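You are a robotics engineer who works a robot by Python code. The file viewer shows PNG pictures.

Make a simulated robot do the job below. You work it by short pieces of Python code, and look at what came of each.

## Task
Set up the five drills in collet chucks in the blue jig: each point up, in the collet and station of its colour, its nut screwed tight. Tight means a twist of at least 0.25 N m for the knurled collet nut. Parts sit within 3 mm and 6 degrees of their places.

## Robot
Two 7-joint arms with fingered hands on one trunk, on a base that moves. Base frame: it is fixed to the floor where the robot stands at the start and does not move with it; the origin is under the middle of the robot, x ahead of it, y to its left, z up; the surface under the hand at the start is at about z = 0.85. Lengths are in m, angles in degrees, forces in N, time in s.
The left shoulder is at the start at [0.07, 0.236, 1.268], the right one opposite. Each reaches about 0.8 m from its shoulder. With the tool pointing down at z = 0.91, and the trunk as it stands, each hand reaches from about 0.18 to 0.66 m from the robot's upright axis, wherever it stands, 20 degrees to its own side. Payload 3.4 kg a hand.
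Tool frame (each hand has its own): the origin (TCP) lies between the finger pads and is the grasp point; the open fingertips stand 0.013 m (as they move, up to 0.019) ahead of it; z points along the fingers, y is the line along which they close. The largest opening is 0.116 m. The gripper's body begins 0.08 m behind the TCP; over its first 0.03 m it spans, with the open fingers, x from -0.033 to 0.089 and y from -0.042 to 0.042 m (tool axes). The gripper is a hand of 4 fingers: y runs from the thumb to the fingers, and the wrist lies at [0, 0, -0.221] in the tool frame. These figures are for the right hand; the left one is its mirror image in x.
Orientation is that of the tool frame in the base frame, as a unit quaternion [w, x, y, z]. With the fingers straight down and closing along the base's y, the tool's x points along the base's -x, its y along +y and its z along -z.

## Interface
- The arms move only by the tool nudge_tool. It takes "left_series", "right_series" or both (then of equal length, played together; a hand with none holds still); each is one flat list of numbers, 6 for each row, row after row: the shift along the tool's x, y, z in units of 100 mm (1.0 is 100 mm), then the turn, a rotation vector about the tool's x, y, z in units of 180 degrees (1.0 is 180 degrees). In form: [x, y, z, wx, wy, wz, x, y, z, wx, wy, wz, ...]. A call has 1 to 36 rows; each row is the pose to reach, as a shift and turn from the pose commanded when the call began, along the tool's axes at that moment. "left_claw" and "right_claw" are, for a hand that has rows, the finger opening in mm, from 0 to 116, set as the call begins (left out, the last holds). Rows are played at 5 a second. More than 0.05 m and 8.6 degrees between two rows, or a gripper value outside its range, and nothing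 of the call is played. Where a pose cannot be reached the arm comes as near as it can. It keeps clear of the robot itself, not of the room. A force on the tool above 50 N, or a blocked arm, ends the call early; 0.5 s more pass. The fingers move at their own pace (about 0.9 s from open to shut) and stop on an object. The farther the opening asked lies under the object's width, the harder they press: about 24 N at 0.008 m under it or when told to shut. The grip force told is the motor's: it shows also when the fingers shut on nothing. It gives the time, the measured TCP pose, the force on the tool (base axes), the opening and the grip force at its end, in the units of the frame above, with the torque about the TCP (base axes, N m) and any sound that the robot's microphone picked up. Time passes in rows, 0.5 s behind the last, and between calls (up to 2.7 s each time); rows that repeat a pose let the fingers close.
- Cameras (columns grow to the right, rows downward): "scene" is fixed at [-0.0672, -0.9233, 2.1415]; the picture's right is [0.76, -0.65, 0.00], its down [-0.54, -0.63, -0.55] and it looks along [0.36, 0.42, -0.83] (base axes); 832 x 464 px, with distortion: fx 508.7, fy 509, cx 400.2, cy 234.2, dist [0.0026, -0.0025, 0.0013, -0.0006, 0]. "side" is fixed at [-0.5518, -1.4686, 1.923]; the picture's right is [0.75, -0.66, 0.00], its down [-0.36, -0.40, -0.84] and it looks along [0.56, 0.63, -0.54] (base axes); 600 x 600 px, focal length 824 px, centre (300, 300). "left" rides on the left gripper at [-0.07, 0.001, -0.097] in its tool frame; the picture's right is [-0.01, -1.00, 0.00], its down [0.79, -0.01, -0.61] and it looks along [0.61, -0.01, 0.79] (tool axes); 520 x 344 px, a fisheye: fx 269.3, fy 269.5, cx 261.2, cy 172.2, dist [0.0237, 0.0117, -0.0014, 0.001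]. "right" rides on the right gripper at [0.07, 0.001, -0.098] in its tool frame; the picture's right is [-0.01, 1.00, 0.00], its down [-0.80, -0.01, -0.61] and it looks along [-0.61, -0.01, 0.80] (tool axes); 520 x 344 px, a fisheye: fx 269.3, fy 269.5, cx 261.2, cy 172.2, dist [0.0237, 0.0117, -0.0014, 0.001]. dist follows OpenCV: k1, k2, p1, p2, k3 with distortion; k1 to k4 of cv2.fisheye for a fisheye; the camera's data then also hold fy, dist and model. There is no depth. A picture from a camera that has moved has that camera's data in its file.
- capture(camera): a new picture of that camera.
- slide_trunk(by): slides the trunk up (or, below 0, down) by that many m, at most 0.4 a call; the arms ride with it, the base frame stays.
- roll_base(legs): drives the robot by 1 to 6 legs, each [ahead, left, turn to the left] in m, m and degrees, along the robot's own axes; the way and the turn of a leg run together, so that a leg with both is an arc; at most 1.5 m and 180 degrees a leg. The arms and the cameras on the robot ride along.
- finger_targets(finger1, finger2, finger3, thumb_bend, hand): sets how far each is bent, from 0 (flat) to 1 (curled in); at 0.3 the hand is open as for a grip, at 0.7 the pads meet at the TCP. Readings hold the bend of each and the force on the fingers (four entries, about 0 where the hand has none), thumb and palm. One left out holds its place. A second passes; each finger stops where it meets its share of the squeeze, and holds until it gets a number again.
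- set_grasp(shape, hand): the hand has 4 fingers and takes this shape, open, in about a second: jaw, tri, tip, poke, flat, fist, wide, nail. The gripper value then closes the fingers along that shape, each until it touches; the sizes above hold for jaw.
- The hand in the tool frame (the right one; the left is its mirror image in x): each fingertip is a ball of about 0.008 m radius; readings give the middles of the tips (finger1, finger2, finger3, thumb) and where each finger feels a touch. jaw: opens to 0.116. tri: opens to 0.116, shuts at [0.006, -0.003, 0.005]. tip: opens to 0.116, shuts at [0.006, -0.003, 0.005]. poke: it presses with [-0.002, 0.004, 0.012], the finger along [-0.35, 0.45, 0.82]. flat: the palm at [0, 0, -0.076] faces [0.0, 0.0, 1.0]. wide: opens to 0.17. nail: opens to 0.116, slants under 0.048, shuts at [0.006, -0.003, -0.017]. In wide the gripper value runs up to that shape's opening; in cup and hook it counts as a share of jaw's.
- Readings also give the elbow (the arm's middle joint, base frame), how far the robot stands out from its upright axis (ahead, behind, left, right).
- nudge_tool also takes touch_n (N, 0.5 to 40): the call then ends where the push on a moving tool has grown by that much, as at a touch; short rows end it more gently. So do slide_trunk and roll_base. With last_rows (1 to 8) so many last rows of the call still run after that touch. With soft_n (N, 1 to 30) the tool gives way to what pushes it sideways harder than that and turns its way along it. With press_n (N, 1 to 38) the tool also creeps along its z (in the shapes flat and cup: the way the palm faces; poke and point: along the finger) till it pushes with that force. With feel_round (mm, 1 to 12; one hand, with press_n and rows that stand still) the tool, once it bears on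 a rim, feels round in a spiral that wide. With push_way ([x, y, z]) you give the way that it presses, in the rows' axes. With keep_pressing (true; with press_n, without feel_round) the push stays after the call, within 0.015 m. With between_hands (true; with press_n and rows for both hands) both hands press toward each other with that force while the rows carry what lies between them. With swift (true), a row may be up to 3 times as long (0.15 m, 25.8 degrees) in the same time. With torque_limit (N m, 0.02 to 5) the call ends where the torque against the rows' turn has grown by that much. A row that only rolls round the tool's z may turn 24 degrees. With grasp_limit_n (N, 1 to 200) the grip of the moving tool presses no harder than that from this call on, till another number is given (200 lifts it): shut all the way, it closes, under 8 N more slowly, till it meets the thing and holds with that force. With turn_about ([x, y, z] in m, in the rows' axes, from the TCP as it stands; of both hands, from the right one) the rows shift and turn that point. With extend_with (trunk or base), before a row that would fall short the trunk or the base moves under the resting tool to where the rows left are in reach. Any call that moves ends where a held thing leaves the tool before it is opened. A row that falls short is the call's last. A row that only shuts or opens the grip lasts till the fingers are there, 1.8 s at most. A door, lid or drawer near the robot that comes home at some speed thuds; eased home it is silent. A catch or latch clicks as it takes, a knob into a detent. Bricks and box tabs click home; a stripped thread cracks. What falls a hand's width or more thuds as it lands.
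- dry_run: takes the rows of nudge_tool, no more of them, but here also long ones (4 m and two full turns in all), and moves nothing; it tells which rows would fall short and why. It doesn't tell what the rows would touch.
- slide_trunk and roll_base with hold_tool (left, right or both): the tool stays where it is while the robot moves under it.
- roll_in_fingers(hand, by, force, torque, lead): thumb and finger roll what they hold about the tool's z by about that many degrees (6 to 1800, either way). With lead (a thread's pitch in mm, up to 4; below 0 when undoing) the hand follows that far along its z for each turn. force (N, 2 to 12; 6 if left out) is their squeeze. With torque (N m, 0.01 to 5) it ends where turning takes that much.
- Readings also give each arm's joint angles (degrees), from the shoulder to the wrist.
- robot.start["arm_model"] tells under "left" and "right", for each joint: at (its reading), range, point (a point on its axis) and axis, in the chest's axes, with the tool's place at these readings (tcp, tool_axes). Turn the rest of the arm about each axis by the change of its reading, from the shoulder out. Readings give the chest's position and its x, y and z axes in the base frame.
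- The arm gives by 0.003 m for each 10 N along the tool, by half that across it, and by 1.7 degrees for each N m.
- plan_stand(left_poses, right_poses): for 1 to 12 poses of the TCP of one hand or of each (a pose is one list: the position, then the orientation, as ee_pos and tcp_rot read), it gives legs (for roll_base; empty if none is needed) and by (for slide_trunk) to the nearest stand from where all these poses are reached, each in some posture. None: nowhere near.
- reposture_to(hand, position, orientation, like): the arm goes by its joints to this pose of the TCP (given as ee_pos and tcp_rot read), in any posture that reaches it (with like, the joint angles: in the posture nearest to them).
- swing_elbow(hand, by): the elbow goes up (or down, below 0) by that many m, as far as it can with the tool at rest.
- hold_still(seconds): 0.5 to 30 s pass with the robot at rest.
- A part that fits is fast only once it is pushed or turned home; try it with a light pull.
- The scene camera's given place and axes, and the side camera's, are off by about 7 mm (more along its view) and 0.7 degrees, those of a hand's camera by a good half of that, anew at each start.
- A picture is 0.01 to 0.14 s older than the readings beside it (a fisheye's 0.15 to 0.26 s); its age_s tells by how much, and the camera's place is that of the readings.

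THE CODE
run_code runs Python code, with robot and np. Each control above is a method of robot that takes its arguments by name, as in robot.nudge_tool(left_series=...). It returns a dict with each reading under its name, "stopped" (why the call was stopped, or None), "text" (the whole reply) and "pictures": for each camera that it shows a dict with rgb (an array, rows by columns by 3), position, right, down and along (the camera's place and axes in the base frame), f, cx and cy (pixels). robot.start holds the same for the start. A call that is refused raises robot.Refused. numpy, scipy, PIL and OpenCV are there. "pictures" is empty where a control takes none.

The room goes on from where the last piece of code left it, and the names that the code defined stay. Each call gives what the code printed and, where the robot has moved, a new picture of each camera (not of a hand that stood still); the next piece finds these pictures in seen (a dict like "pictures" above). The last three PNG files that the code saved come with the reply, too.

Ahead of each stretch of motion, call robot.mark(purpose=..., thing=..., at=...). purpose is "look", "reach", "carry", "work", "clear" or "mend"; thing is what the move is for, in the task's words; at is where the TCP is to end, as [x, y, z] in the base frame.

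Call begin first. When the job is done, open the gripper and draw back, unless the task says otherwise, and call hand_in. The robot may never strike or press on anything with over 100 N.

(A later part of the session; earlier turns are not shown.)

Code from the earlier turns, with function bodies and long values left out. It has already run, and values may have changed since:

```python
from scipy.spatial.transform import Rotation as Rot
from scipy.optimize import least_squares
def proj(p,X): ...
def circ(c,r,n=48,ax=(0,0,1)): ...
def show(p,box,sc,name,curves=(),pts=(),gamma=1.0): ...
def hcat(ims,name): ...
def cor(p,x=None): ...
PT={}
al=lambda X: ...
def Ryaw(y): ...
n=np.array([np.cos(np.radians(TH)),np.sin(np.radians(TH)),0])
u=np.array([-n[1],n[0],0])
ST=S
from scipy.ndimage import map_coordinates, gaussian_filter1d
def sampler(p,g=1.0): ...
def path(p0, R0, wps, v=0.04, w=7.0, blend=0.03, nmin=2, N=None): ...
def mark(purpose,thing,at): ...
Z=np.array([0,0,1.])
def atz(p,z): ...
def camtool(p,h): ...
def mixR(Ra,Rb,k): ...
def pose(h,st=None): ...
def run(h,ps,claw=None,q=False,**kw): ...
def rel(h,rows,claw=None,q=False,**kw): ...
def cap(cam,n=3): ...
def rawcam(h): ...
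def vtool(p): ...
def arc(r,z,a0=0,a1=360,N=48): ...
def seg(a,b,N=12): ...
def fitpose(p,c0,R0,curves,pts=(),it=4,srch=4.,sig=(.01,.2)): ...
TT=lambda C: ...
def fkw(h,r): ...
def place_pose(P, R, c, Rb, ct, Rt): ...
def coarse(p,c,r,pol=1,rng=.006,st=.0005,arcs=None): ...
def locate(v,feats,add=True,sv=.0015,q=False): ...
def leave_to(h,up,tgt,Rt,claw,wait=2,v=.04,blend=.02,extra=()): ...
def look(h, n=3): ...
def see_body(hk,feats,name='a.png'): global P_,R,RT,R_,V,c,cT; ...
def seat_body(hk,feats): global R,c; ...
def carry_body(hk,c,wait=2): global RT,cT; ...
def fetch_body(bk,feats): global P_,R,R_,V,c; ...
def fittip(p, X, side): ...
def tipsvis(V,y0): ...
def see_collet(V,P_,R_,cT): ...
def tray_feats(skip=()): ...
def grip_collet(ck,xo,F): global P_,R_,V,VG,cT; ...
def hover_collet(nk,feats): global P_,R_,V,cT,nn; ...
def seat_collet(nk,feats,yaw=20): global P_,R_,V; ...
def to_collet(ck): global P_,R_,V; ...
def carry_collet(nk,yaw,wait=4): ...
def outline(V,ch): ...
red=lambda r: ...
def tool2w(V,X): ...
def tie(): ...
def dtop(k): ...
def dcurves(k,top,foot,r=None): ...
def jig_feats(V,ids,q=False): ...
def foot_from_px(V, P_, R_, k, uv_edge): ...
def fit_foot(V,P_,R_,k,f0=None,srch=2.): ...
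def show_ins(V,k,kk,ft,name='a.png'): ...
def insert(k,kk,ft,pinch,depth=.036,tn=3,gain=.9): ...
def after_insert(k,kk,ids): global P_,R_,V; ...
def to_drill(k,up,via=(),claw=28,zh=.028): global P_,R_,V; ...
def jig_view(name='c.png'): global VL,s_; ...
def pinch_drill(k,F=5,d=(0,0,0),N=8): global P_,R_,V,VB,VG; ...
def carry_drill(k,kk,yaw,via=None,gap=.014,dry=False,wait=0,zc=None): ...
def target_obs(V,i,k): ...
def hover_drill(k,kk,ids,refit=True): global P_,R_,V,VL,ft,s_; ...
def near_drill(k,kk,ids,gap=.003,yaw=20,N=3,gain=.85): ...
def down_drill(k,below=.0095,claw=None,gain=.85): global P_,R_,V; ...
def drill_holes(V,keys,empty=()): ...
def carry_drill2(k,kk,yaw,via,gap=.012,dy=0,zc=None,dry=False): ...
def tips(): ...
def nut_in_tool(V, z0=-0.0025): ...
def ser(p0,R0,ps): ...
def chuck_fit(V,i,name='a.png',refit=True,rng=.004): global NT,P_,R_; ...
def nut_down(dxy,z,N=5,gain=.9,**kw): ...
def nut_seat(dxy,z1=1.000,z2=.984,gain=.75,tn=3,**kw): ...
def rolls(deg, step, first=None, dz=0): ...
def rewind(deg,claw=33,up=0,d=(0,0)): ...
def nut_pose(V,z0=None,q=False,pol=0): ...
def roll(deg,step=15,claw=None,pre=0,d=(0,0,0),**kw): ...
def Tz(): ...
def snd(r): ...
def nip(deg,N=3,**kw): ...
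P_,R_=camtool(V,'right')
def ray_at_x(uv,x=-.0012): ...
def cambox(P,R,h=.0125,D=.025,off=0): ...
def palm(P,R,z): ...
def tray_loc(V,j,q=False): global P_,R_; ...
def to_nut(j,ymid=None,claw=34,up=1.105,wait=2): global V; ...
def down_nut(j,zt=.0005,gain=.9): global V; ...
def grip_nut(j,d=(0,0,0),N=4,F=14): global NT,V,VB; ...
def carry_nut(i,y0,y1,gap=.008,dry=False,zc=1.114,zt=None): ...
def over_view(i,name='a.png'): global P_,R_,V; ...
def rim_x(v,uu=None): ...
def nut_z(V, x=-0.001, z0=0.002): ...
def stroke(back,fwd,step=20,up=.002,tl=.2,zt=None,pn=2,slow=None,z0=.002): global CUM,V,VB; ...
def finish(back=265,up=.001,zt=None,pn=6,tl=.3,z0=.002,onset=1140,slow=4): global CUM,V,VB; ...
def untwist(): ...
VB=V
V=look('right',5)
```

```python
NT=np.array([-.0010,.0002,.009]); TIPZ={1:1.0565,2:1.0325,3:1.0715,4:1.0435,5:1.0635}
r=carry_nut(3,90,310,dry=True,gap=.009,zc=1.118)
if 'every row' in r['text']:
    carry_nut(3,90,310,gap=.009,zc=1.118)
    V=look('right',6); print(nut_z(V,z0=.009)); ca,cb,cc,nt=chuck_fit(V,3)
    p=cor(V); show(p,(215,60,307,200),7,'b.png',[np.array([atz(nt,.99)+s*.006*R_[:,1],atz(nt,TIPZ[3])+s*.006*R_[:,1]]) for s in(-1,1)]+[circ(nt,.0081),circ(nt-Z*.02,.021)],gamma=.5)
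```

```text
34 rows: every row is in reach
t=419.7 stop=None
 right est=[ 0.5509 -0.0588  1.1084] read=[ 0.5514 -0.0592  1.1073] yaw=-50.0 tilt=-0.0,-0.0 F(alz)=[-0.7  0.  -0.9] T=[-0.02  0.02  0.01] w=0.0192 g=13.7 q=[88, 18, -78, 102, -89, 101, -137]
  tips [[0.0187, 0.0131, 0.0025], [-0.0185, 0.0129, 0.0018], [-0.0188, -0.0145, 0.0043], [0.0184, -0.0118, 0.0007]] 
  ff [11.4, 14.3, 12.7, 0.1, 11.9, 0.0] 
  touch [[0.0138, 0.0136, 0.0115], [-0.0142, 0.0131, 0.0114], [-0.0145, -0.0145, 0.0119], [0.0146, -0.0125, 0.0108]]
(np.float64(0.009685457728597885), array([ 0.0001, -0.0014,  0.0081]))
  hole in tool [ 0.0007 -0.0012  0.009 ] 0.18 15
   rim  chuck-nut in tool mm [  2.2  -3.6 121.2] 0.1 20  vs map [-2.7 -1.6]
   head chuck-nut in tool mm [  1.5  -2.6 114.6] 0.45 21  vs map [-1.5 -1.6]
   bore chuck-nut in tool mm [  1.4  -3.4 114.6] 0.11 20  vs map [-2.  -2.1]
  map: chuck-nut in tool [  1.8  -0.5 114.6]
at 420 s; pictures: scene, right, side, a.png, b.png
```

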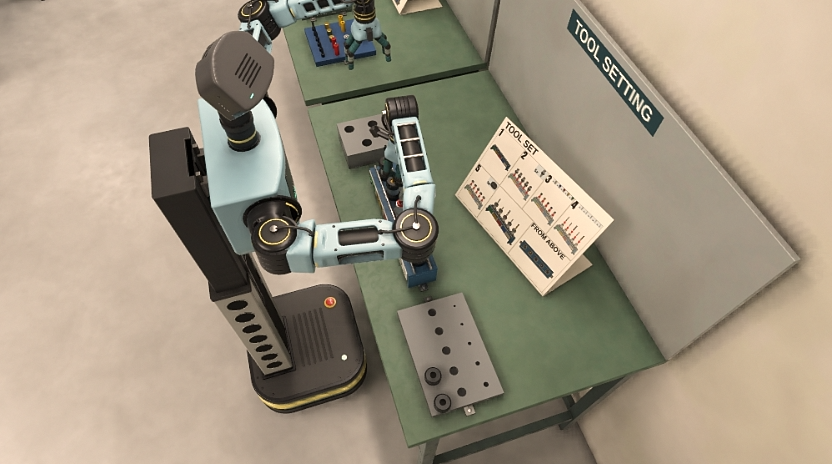

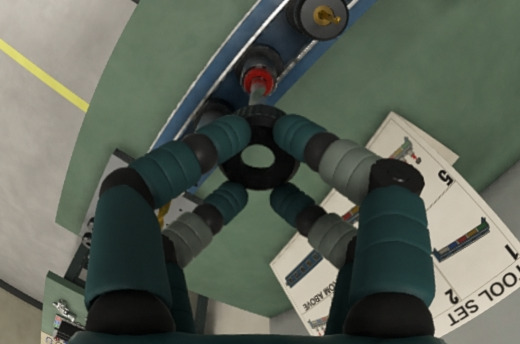

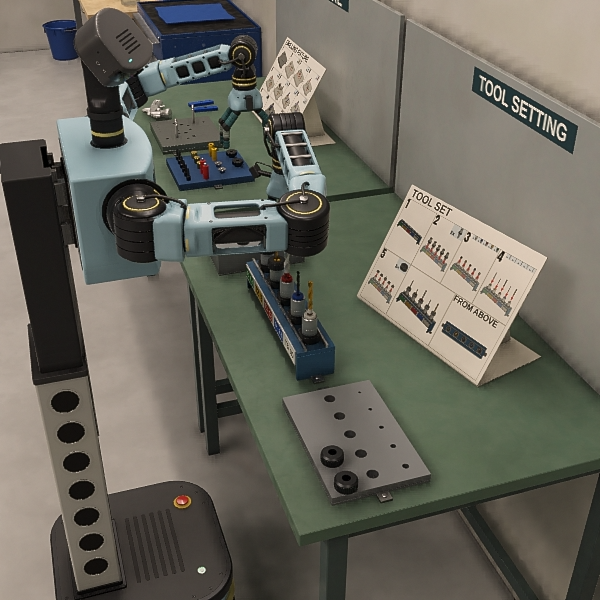

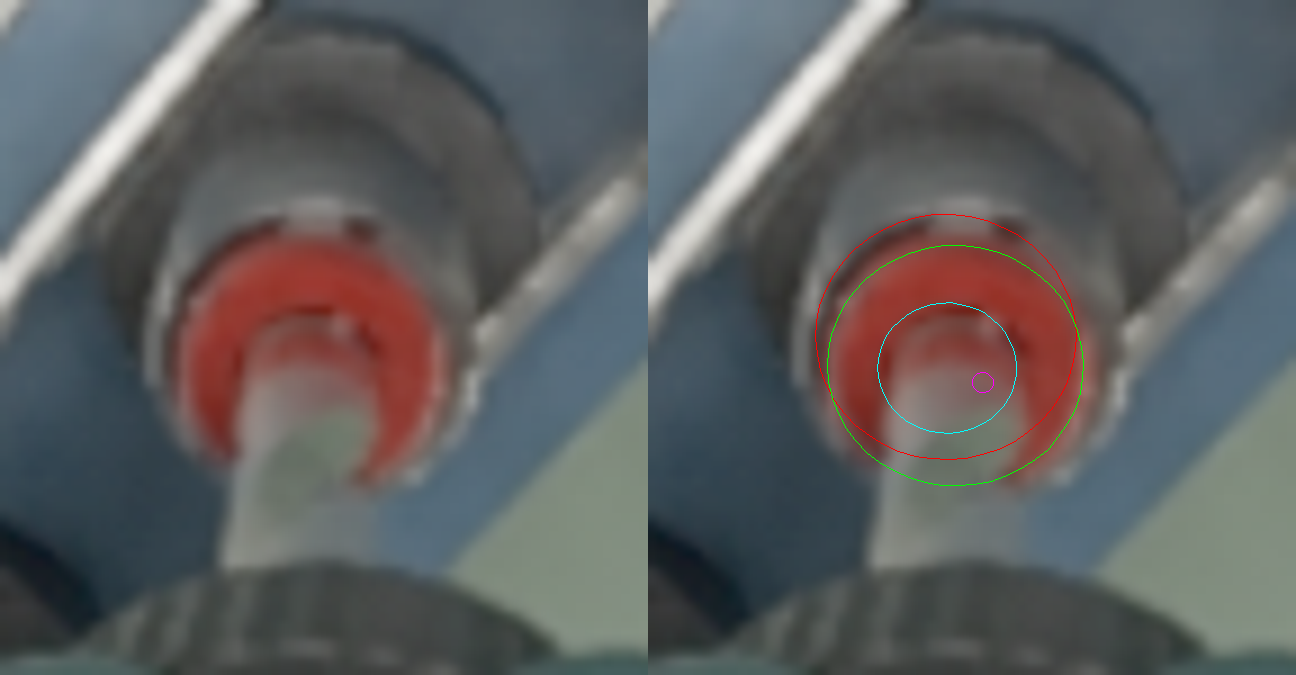

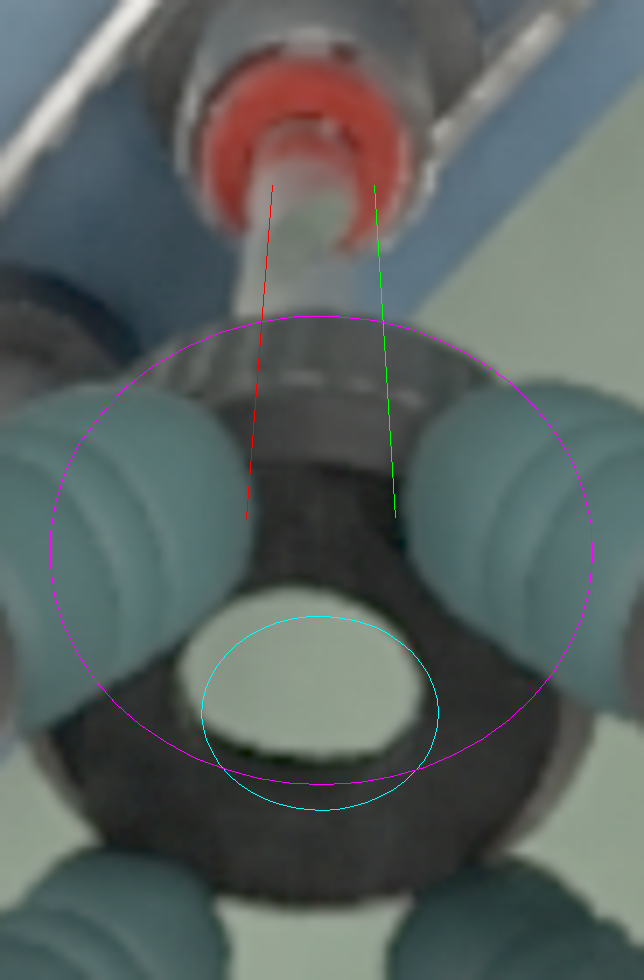

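```python
V1=V; V=cap('right',6)
def nut_fit(V,x0,name='a.png'):
    p=cor(V); P_,R_=camtool(V,'right'); sm=sampler(p,.6)
    def ring(x,r,dz,angs):
        Rn=Rot.from_rotvec([x[3],x[4],0]).as_matrix(); t=np.radians(angs)
        return P_+(x[:3]+np.c_[r*np.cos(t),r*np.sin(t),np.full(len(t),dz)]@Rn.T)@R_.T
    rings=[(.0081,0,np.arange(-100,101,8),-1),(.0081,0,np.arange(130,231,10),0),(.01805,0,np.r_[np.arange(-14,15,4),np.arange(85,118,5),np.arange(-115,-84,5),np.arange(165,196,4)],0),(.0212,.02,np.r_[np.arange(-42,-22,3),np.arange(12,43,3)],1)]
    x=np.array(x0,float)
    for sr in(4,2.5,1.5,1.5):
        E=[]
        for r,dz,an,pol in rings:
            q=proj(p,ring(x,r,dz,an)); tq=proj(p,ring(x,r,dz,an+.5))-q; nr=np.c_[tq[:,1],-tq[:,0]]; nr/=np.linalg.norm(nr,axis=1)[:,None]
            nr*=np.sign(np.sum(nr*(proj(p,ring(x,r*1.05,dz,an))-q),1))[:,None]
            s=np.arange(-sr-1,sr+1.01,.1); pr=sm((q[:,None]+s[None,:,None]*nr[:,None]).reshape(-1,2)).reshape(len(q),len(s),3)
            gr=gaussian_filter1d(pr,5,axis=1,order=1)*10; G=np.linalg.norm(gr,axis=2) if pol==0 else pol*gr.sum(2)/1.73
            G[:,:10]=-1e9; G[:,-10:]=-1e9; i=G.argmax(1); w=G[np.arange(len(q)),i]; ok=(i>10)&(i<len(s)-11)&(w>2.5)
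            E.append((q+s[i][:,None]*nr,nr,ok))
        f=lambda y:np.concatenate([np.sum((proj(p,ring(y,r,dz,an))-e)*nr,1)[ok] for (r,dz,an,pol),(e,nr,ok) in zip(rings,E)])
        so=least_squares(f,x,loss='cauchy',f_scale=.3,x_scale=[.001]*3+[.02]*2); x=so.x
    print('  nut top',x[:3].round(4),'tilt about x,y',np.degrees(x[3:]).round(1),'res',round(float(np.median(np.abs(so.fun))),2),[int(e[2].sum()) for e in E])
    al_=np.arange(0,361,6)
    if name: hcat([show(p,(205,90,315,205),6,None,gamma=.45),show(p,(205,90,315,205),6,None,[ring(x,.0081,0,al_),ring(x,.01805,0,al_),ring(x,.0212,.02,al_),ring(x,.0175,.02,al_)],gamma=.45)],name)
    return x
x1=nut_fit(V1,[0,-.0012,.011,0,-.05],None); xn=nut_fit(V,x1)
xb=nut_fit(VB,[-.001,0,.009,0,0],None)
```

```text
nut top [ 0.0001 -0.0012  0.0099] tilt about x,y [-3.  -5.7] res 0.16 [25, 7, 26, 12]
  nut top [ 0.0001 -0.0013  0.0099] tilt about x,y [-3.2 -5.6] res 0.2 [25, 7, 25, 13]
  nut top [-0.0004 -0.0017  0.0085] tilt about x,y [-6.2 -1.4] res 0.24 [18, 7, 21, 18]
at 420 s; pictures: a.png
```

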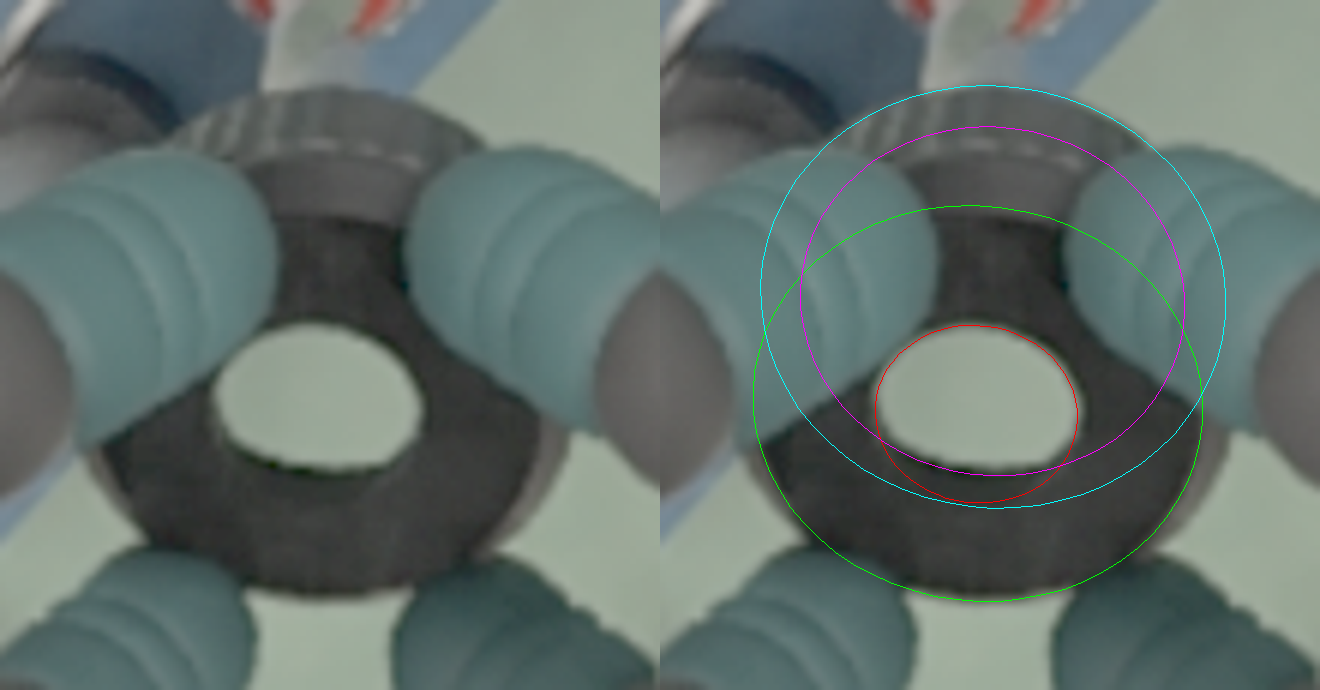

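```python
def nut_move(x,dxy,ztop,pre=2,step=.005,gain=.9,**kw):
    p0,R0=pose('right'); Rn=Rot.from_rotvec([x[3],x[4],0]).as_matrix(); top=p0+R0@x[:3]
    Rl=R0@Rn; yaw=np.degrees(np.arctan2(-Rl[:,0]@u,-Rl[:,0]@n)); R1=Ryaw(yaw)@Rn.T
    d=atz(R0@np.r_[np.array(dxy)*.001,0],0)*gain; ps=[]
    for j in range(pre): s=(j+1)/pre; Rj=mixR(R0,R1,s); ps.append((top+d*s-Rj@x[:3],Rj))
    N=int(np.ceil((top[2]-ztop)/step))
    for j in range(N): ps.append((atz(top+d,top[2]+(ztop-top[2])*(j+1)/N)-R1@x[:3],R1))
    r=run('right',ps,**kw); tips(); return r
r=nut_move(xn,(-.1,-1.0),1.045,pre=3,touch_n=2.5)
V=look('right',6); xn=nut_fit(V,xn); p=cor(V); P_,R_=camtool(V,'right'); nt=P_+R_@xn[:3]; print(al(nt-PT['k3'])*1000)
show(p,(200,60,320,280),5,'b.png',[np.array([atz(nt,.99)+s*.006*R_[:,1],atz(nt,TIPZ[3])+s*.006*R_[:,1]]) for s in(-1,1)]+[circ(atz(nt,.985),.012),circ(atz(nt,.978),.0143),circ(atz(nt,TIPZ[3]-.0036),.006)],gamma=.5)
```

```text
t=423.0 stop=None
 right est=[ 0.552  -0.0602  1.0543] read=[ 0.5519 -0.0599  1.0536] yaw=-50.3 tilt=6.0,2.2 F(alz)=[ 0.2 -0.2 -0.8] T=[-0.02  0.    0.01] w=0.0192 g=14.2 q=[82, 19, -81, 99, -90, 96, -141]
  tips [[0.0187, 0.0131, 0.0025], [-0.0185, 0.0129, 0.0018], [-0.0188, -0.0145, 0.0043], [0.0184, -0.0118, 0.0007]] 
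  ff [11.9, 14.5, 12.5, 0.1, 12.1, 0.0] 
  touch [[0.0139, 0.0143, 0.0124], [-0.0141, 0.0131, 0.0113], [-0.0136, -0.015, 0.0117], [0.0147, -0.0116, 0.0097]]
  nut top [-0.001  -0.001   0.0113] tilt about x,y [ 0.3 -3.7] res 0.35 [26, 7, 23, 18]
[[-0.1251 -2.0305 57.9637]]
at 423 s; pictures: scene, right, side, a.png, b.png
```

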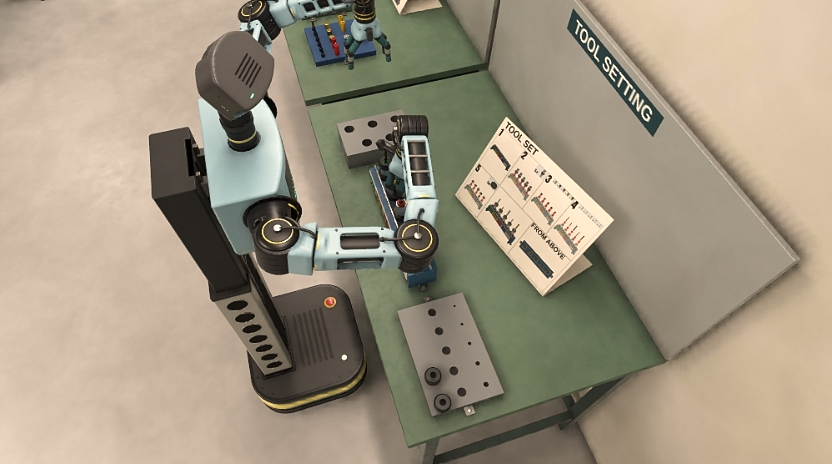

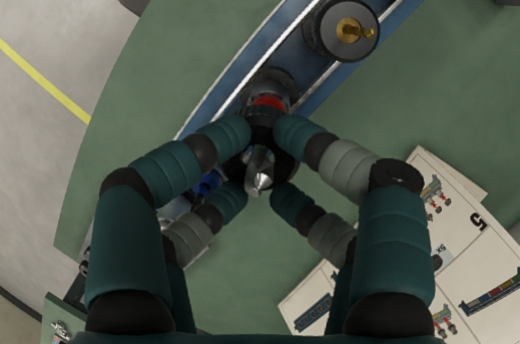

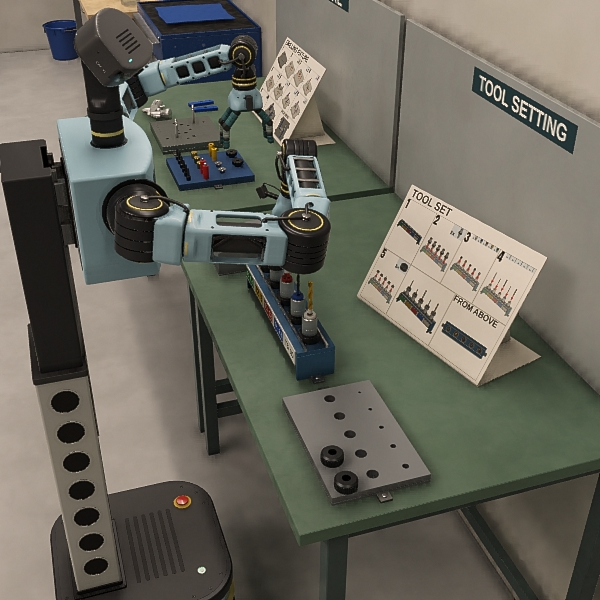

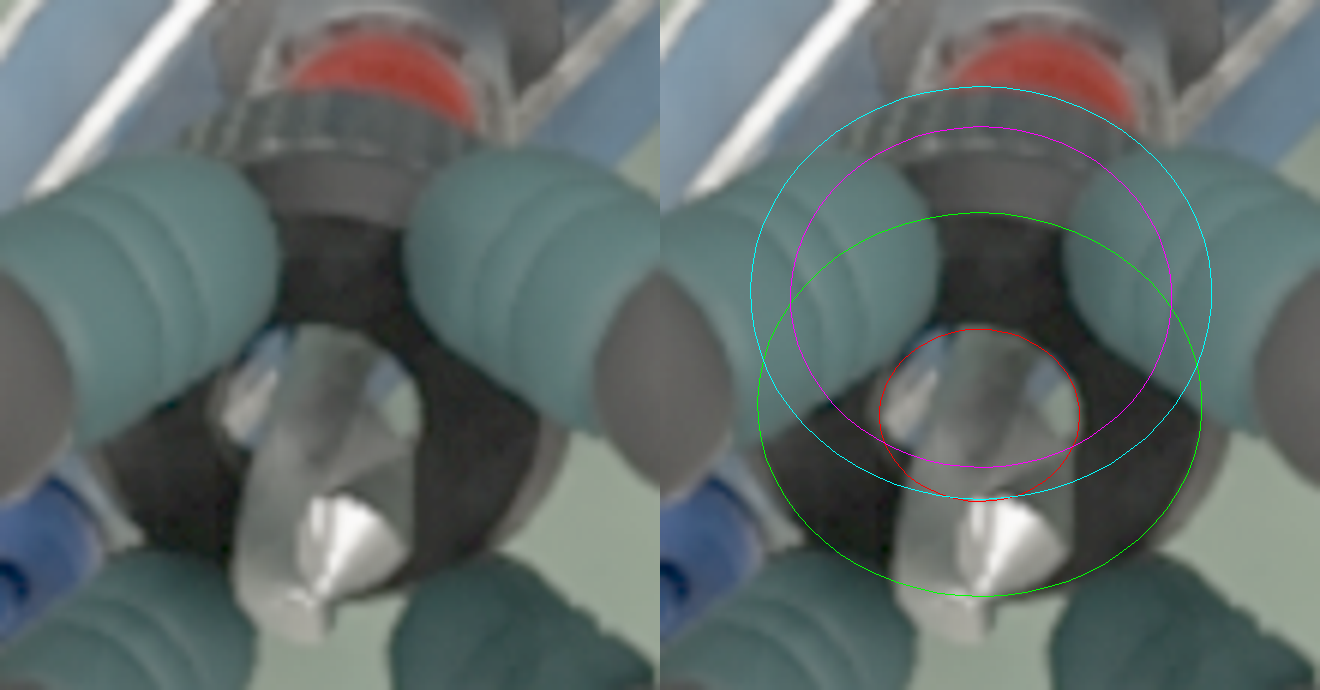

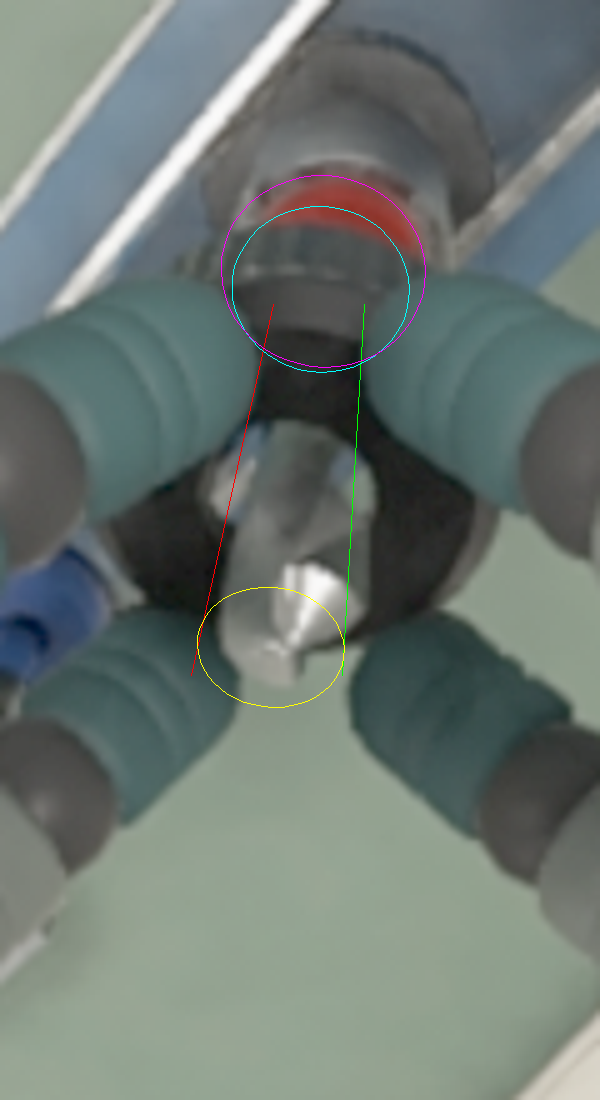

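```python
xn=np.array([.0001,-.00125,.0099,np.radians(-3.1),np.radians(-5.6)])
def red_view():
    global V,P_,R_,nt,p
    V=look('right',6); p=cor(V); P_,R_=camtool(V,'right'); nt=P_+R_@xn[:3]; print('nut top - chuck (map)',al(nt-PT['k3'])*1000)
    ey=atz(R_[:,1],0); ey/=np.linalg.norm(ey)
    cv=[np.array([atz(nt,nt[2]-.005)+s*.006*ey,atz(nt,TIPZ[3]-.0036)+s*.006*ey]) for s in(-1,1)]+[np.array([atz(nt,.978)+s*.0155*ey,atz(nt,.945)+s*.0155*ey]) for s in(-1,1)]+[circ(atz(nt,.978),.0143),circ(atz(nt,TIPZ[3]-.0036),.006),circ(nt,.0081),np.array([atz(nt,TIPZ[3])-.001*ey,atz(nt,TIPZ[3])+.001*ey])]
    hcat([show(p,(200,70,325,344),4.4,None,gamma=.5),show(p,(200,70,325,344),4.4,None,cv,gamma=.5)],'a.png')
r=nut_move(xn,(.3,2.5),1.016,pre=1,gain=.75,touch_n=2.5)
red_view()
```

```text
t=425.0 stop=stopped in row 7 (right hand): the held thing left the tool; the commanded pose is now the measured one
 right est=[ 0.5525 -0.0575  1.0299] read=[ 0.5525 -0.0575  1.0299] yaw=-50.5 tilt=6.0,2.0 F(alz)=[ 0.4  0.3 -1. ] T=[-0.02 -0.04 -0.02] w=0.0162 g=14.0 q=[80, 19, -83, 98, -93, 94, -141]
 extra: {'stopped in row 7 (right hand)': 'the held thing left the tool; the commanded pose is now the measured one'}
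  tips [[0.0187, 0.0113, 0.0022], [-0.019, 0.0085, 0.0008], [-0.0194, -0.0157, 0.0031], [0.0181, -0.0059, -0.0009]] 
  ff [16.7, 8.2, 23.4, 0.0, 0.0, 0.1] 
  touch [[0.0145, 0.0107, 0.0116], [-0.014, 0.0086, 0.0084], [-0.0145, -0.0174, 0.0128], None]
nut top - chuck (map) [[ 0.0898  1.0498 36.3669]]
at 426 s; pictures: scene, right, side, a.png
```

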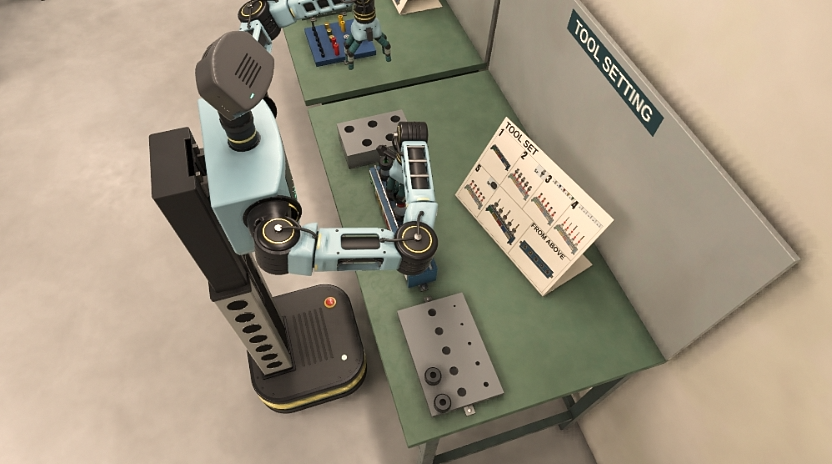

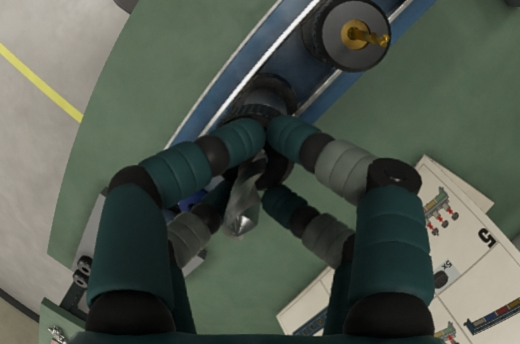

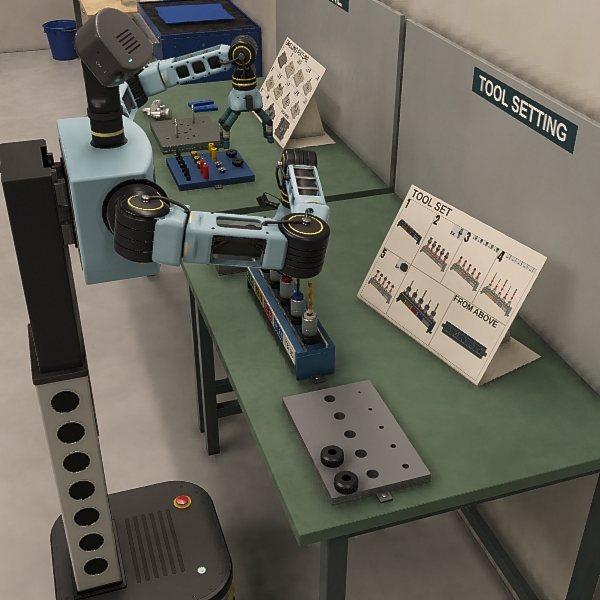

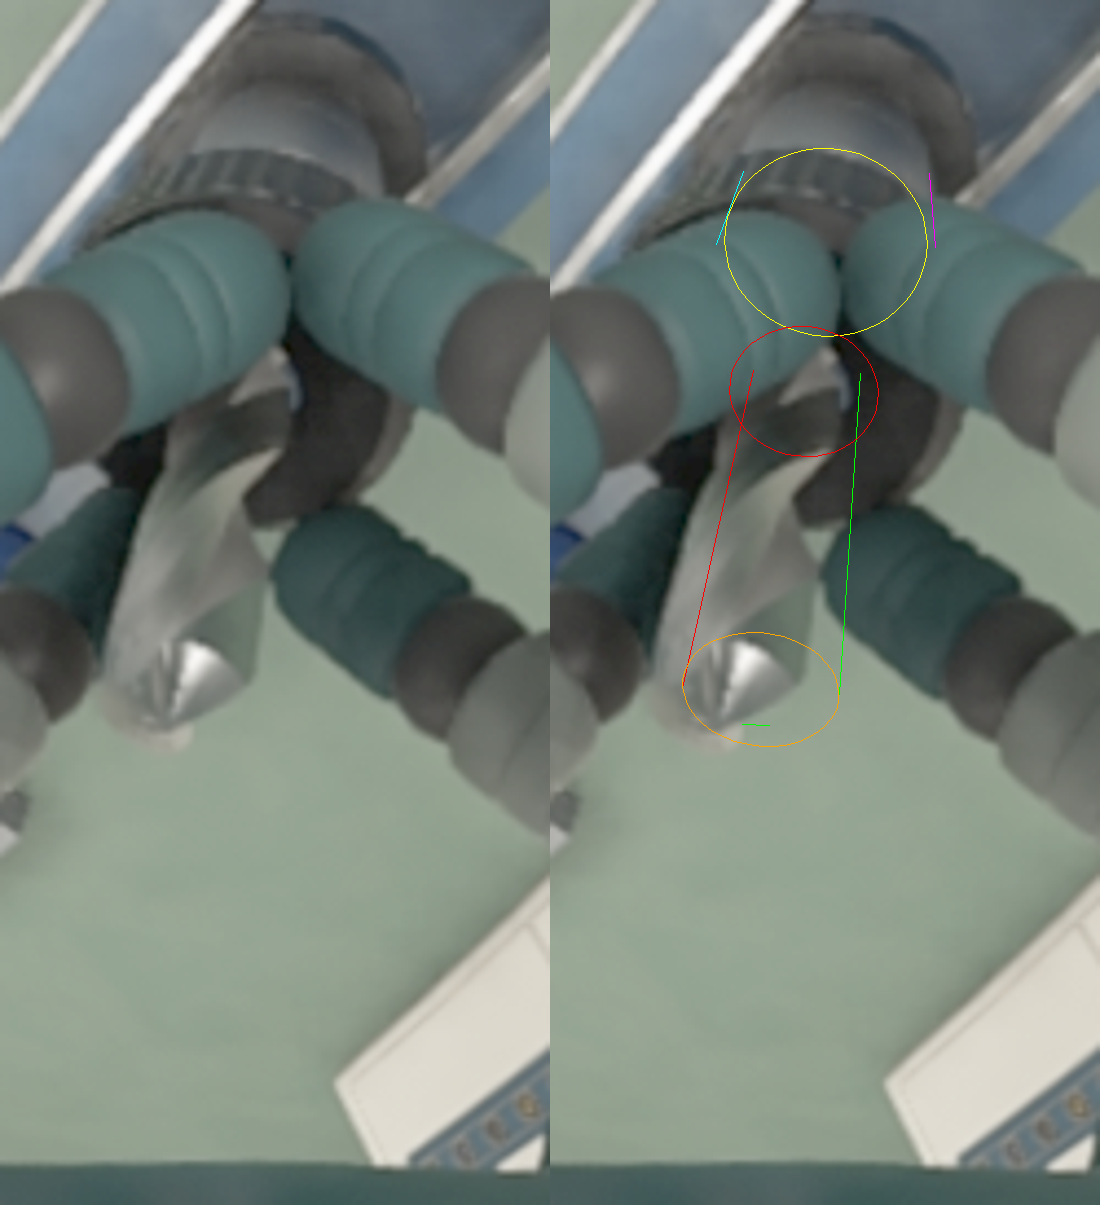

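```python
V=cap('right',8); p=cor(V); P_,R_=camtool(V,'right')
VL=cap('left',5); s_=cap('side',4)
def ring(x,r,dz,angs=np.arange(0,361,6)):
    Rn=Rot.from_rotvec([x[3],x[4],0]).as_matrix(); t=np.radians(angs)
    return P_+(x[:3]+np.c_[r*np.cos(t),r*np.sin(t),np.full(len(t),dz)]@Rn.T)@R_.T
xg=xn+np.array([0,-.0028,0,0,0])
hcat([show(p,(200,85,310,200),6,None,gamma=.45),show(p,(200,85,310,200),6,None,[ring(xg,.0081,0),ring(xg,.01805,0),ring(xg,.0212,.02),ring(xg,.0212,.0045)],gamma=.45)],'a.png')
hcat([show(cor(VL),(200,260,300,344),7,None,[ring(xg,.01805,0),ring(xg,.0212,.02)],gamma=.6),show(cor(s_),(255,225,320,310),8,None,[ring(xg,.01805,0),ring(xg,.0212,.02)],gamma=.6)],'b.png')
```

```text
at 429 s; pictures: a.png, b.png
```

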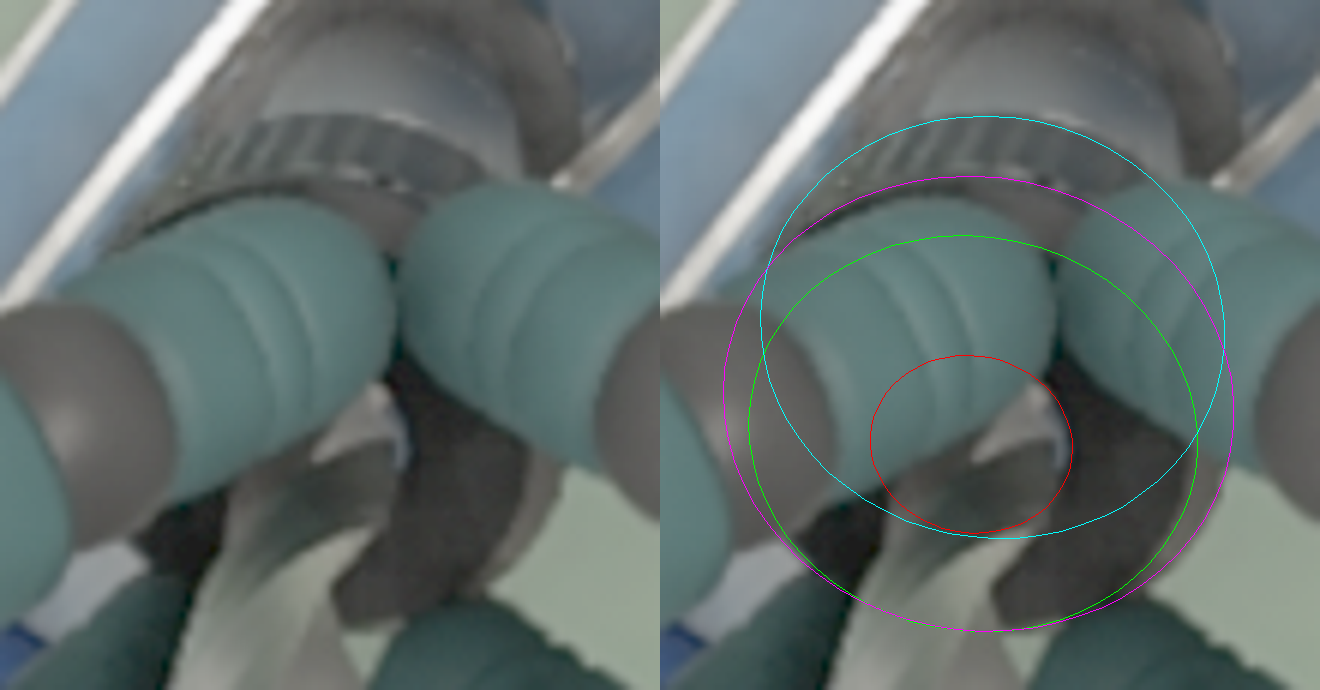

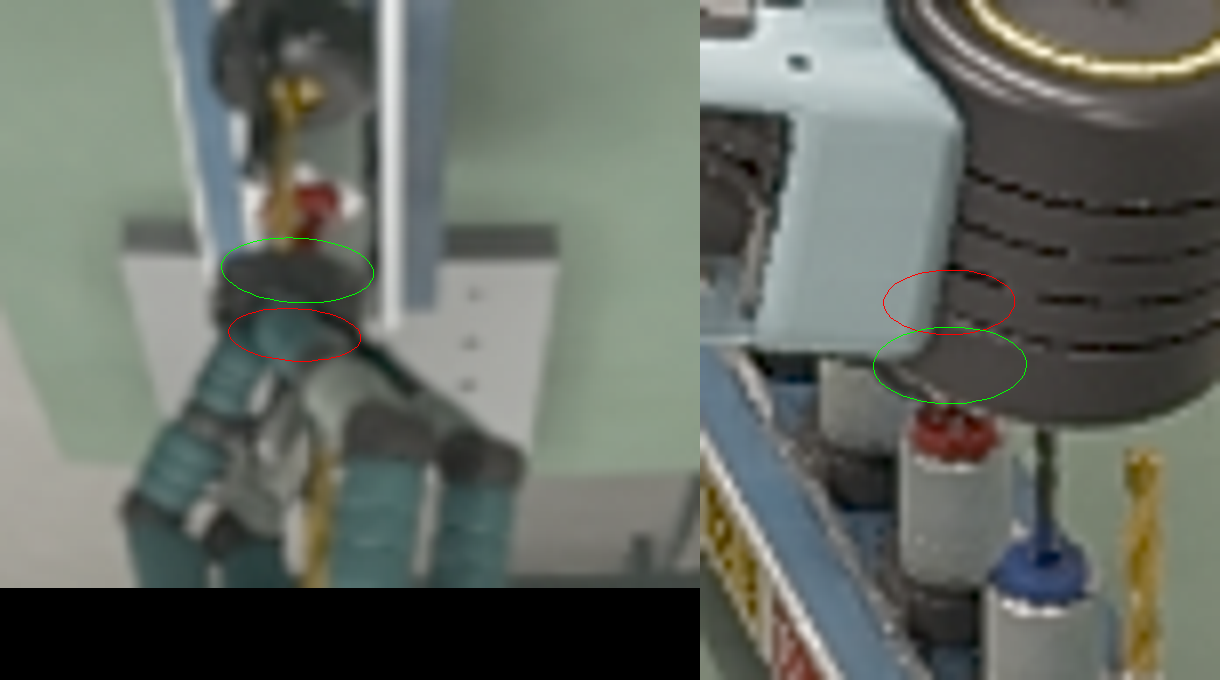

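```python
xn=xn+np.array([0,-.0032,0,0,0])
r=nut_move(xn,(-.3,3.1),.990,pre=1,gain=.8,step=.0035,touch_n=2.5)
red_view()
```

```text
t=433.8 stop=stopped in row 10 (right hand): the force on the tool changed by as much as was asked; the commanded pose now lies on the row's line, as far along as the tool got
 right est=[ 0.5553 -0.0579  1.0067] read=[ 0.5553 -0.0579  1.0067] yaw=-50.6 tilt=6.0,1.9 F(alz)=[-0.2 -0.7  0.1] T=[-0.01 -0.01 -0.02] w=0.0162 g=14.6 q=[78, 19, -85, 97, -95, 92, -142]
 extra: {'stopped in row 10 (right hand)': "the force on the tool changed by as much as was asked; the commanded pose now lies on the row's line, as far along as the tool got"}
  tips [[0.0185, 0.0105, 0.0014], [-0.0189, 0.0065, 0.0004], [-0.0192, -0.0168, 0.0044], [0.0181, -0.0059, -0.0009]] 
  ff [19.6, 9.7, 22.9, 0.0, 0.0, 0.0] 
  touch [[0.014, 0.0096, 0.0109], [-0.0135, 0.0073, 0.0088], [-0.0137, -0.018, 0.0133], None]
nut top - chuck (map) [[-0.2271 -1.4283 13.043 ]]
at 434 s; pictures: scene, right, side, a.png
```

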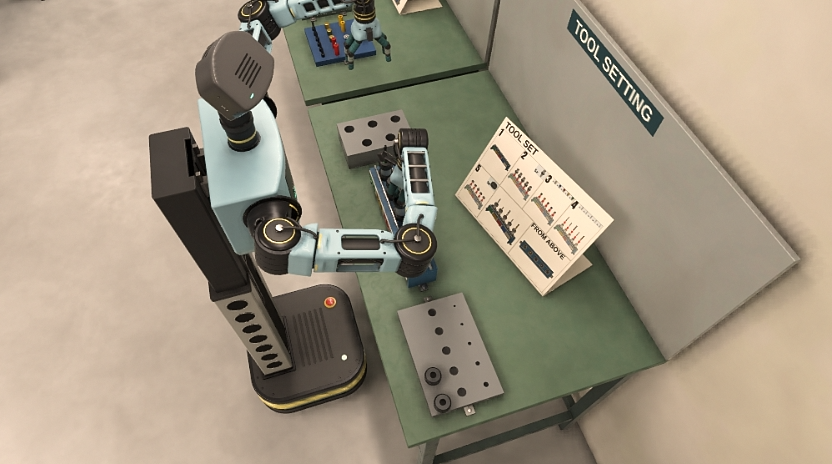

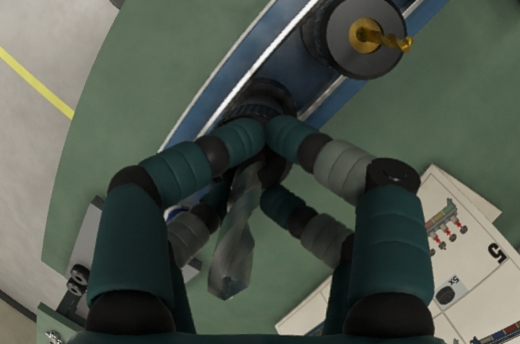

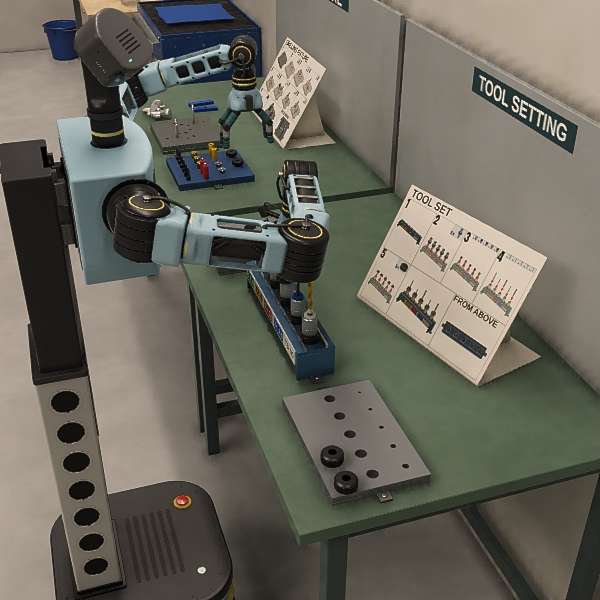

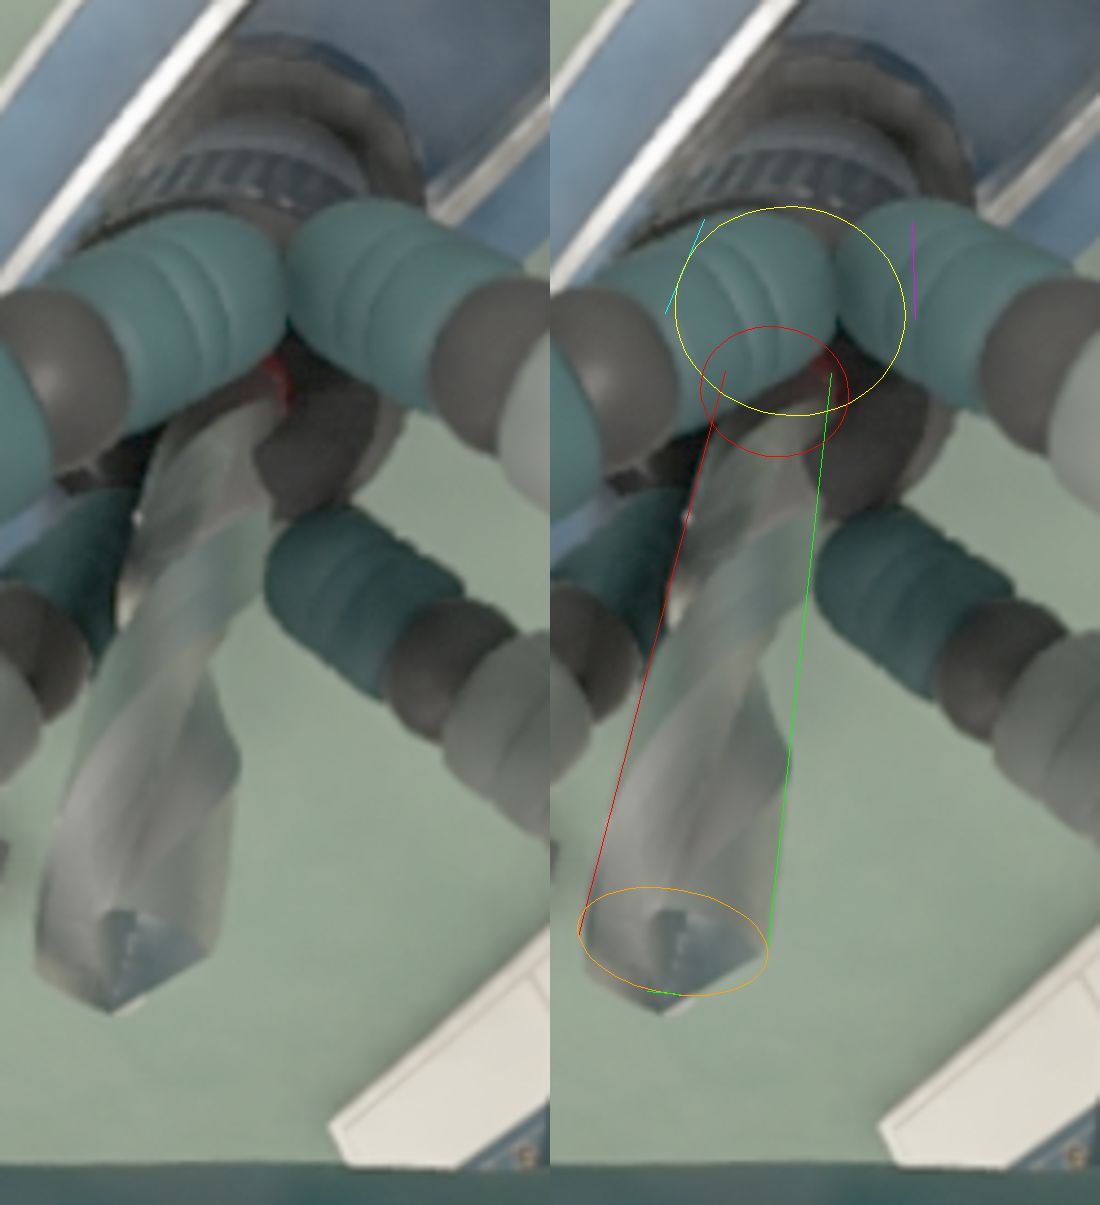

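```python
mark('mend','nut of the red drill: grip it anew, upright',atz(PT['k3'],1.003))
p0,R0=pose('right'); Rt=Ryaw(320); tg=atz(nt,1.0035)-atz(Rt@np.array([-.001,.0003,0]),0)
run('right',[(p0,R0)]+path(p0,R0,[(tg,Rt)],N=3),claw=33); print(snd(ST))
V=look('right',6); xn=nut_fit(V,[-.001,0,.009,0,0],'b.png'); nut_pose(V,z0=.009); red_view()
```

```text
t=436.2 stop=None
 right est=[ 0.5499 -0.0595  1.003 ] read=[ 0.5499 -0.0585  1.0023] yaw=-40.0 tilt=0.1,0.0 F(alz)=[-0.1  0.5  1.2] T=[ 0.01 -0.02  0.02] w=0.0328 g=0.1 q=[79, 19, -88, 102, -100, 91, -147]
[]
  nut top [-0.0011  0.0016  0.0064] tilt about x,y [7.7 2.8] res 0.38 [9, 8, 21, 6]
  nut top in tool [0.0001 0.0013 0.0073] base z 0.9964 0.23 29
nut top - chuck (map) [[-0.1464  1.5132 12.657 ]]
at 436 s; pictures: scene, right, side, b.png, a.png
```

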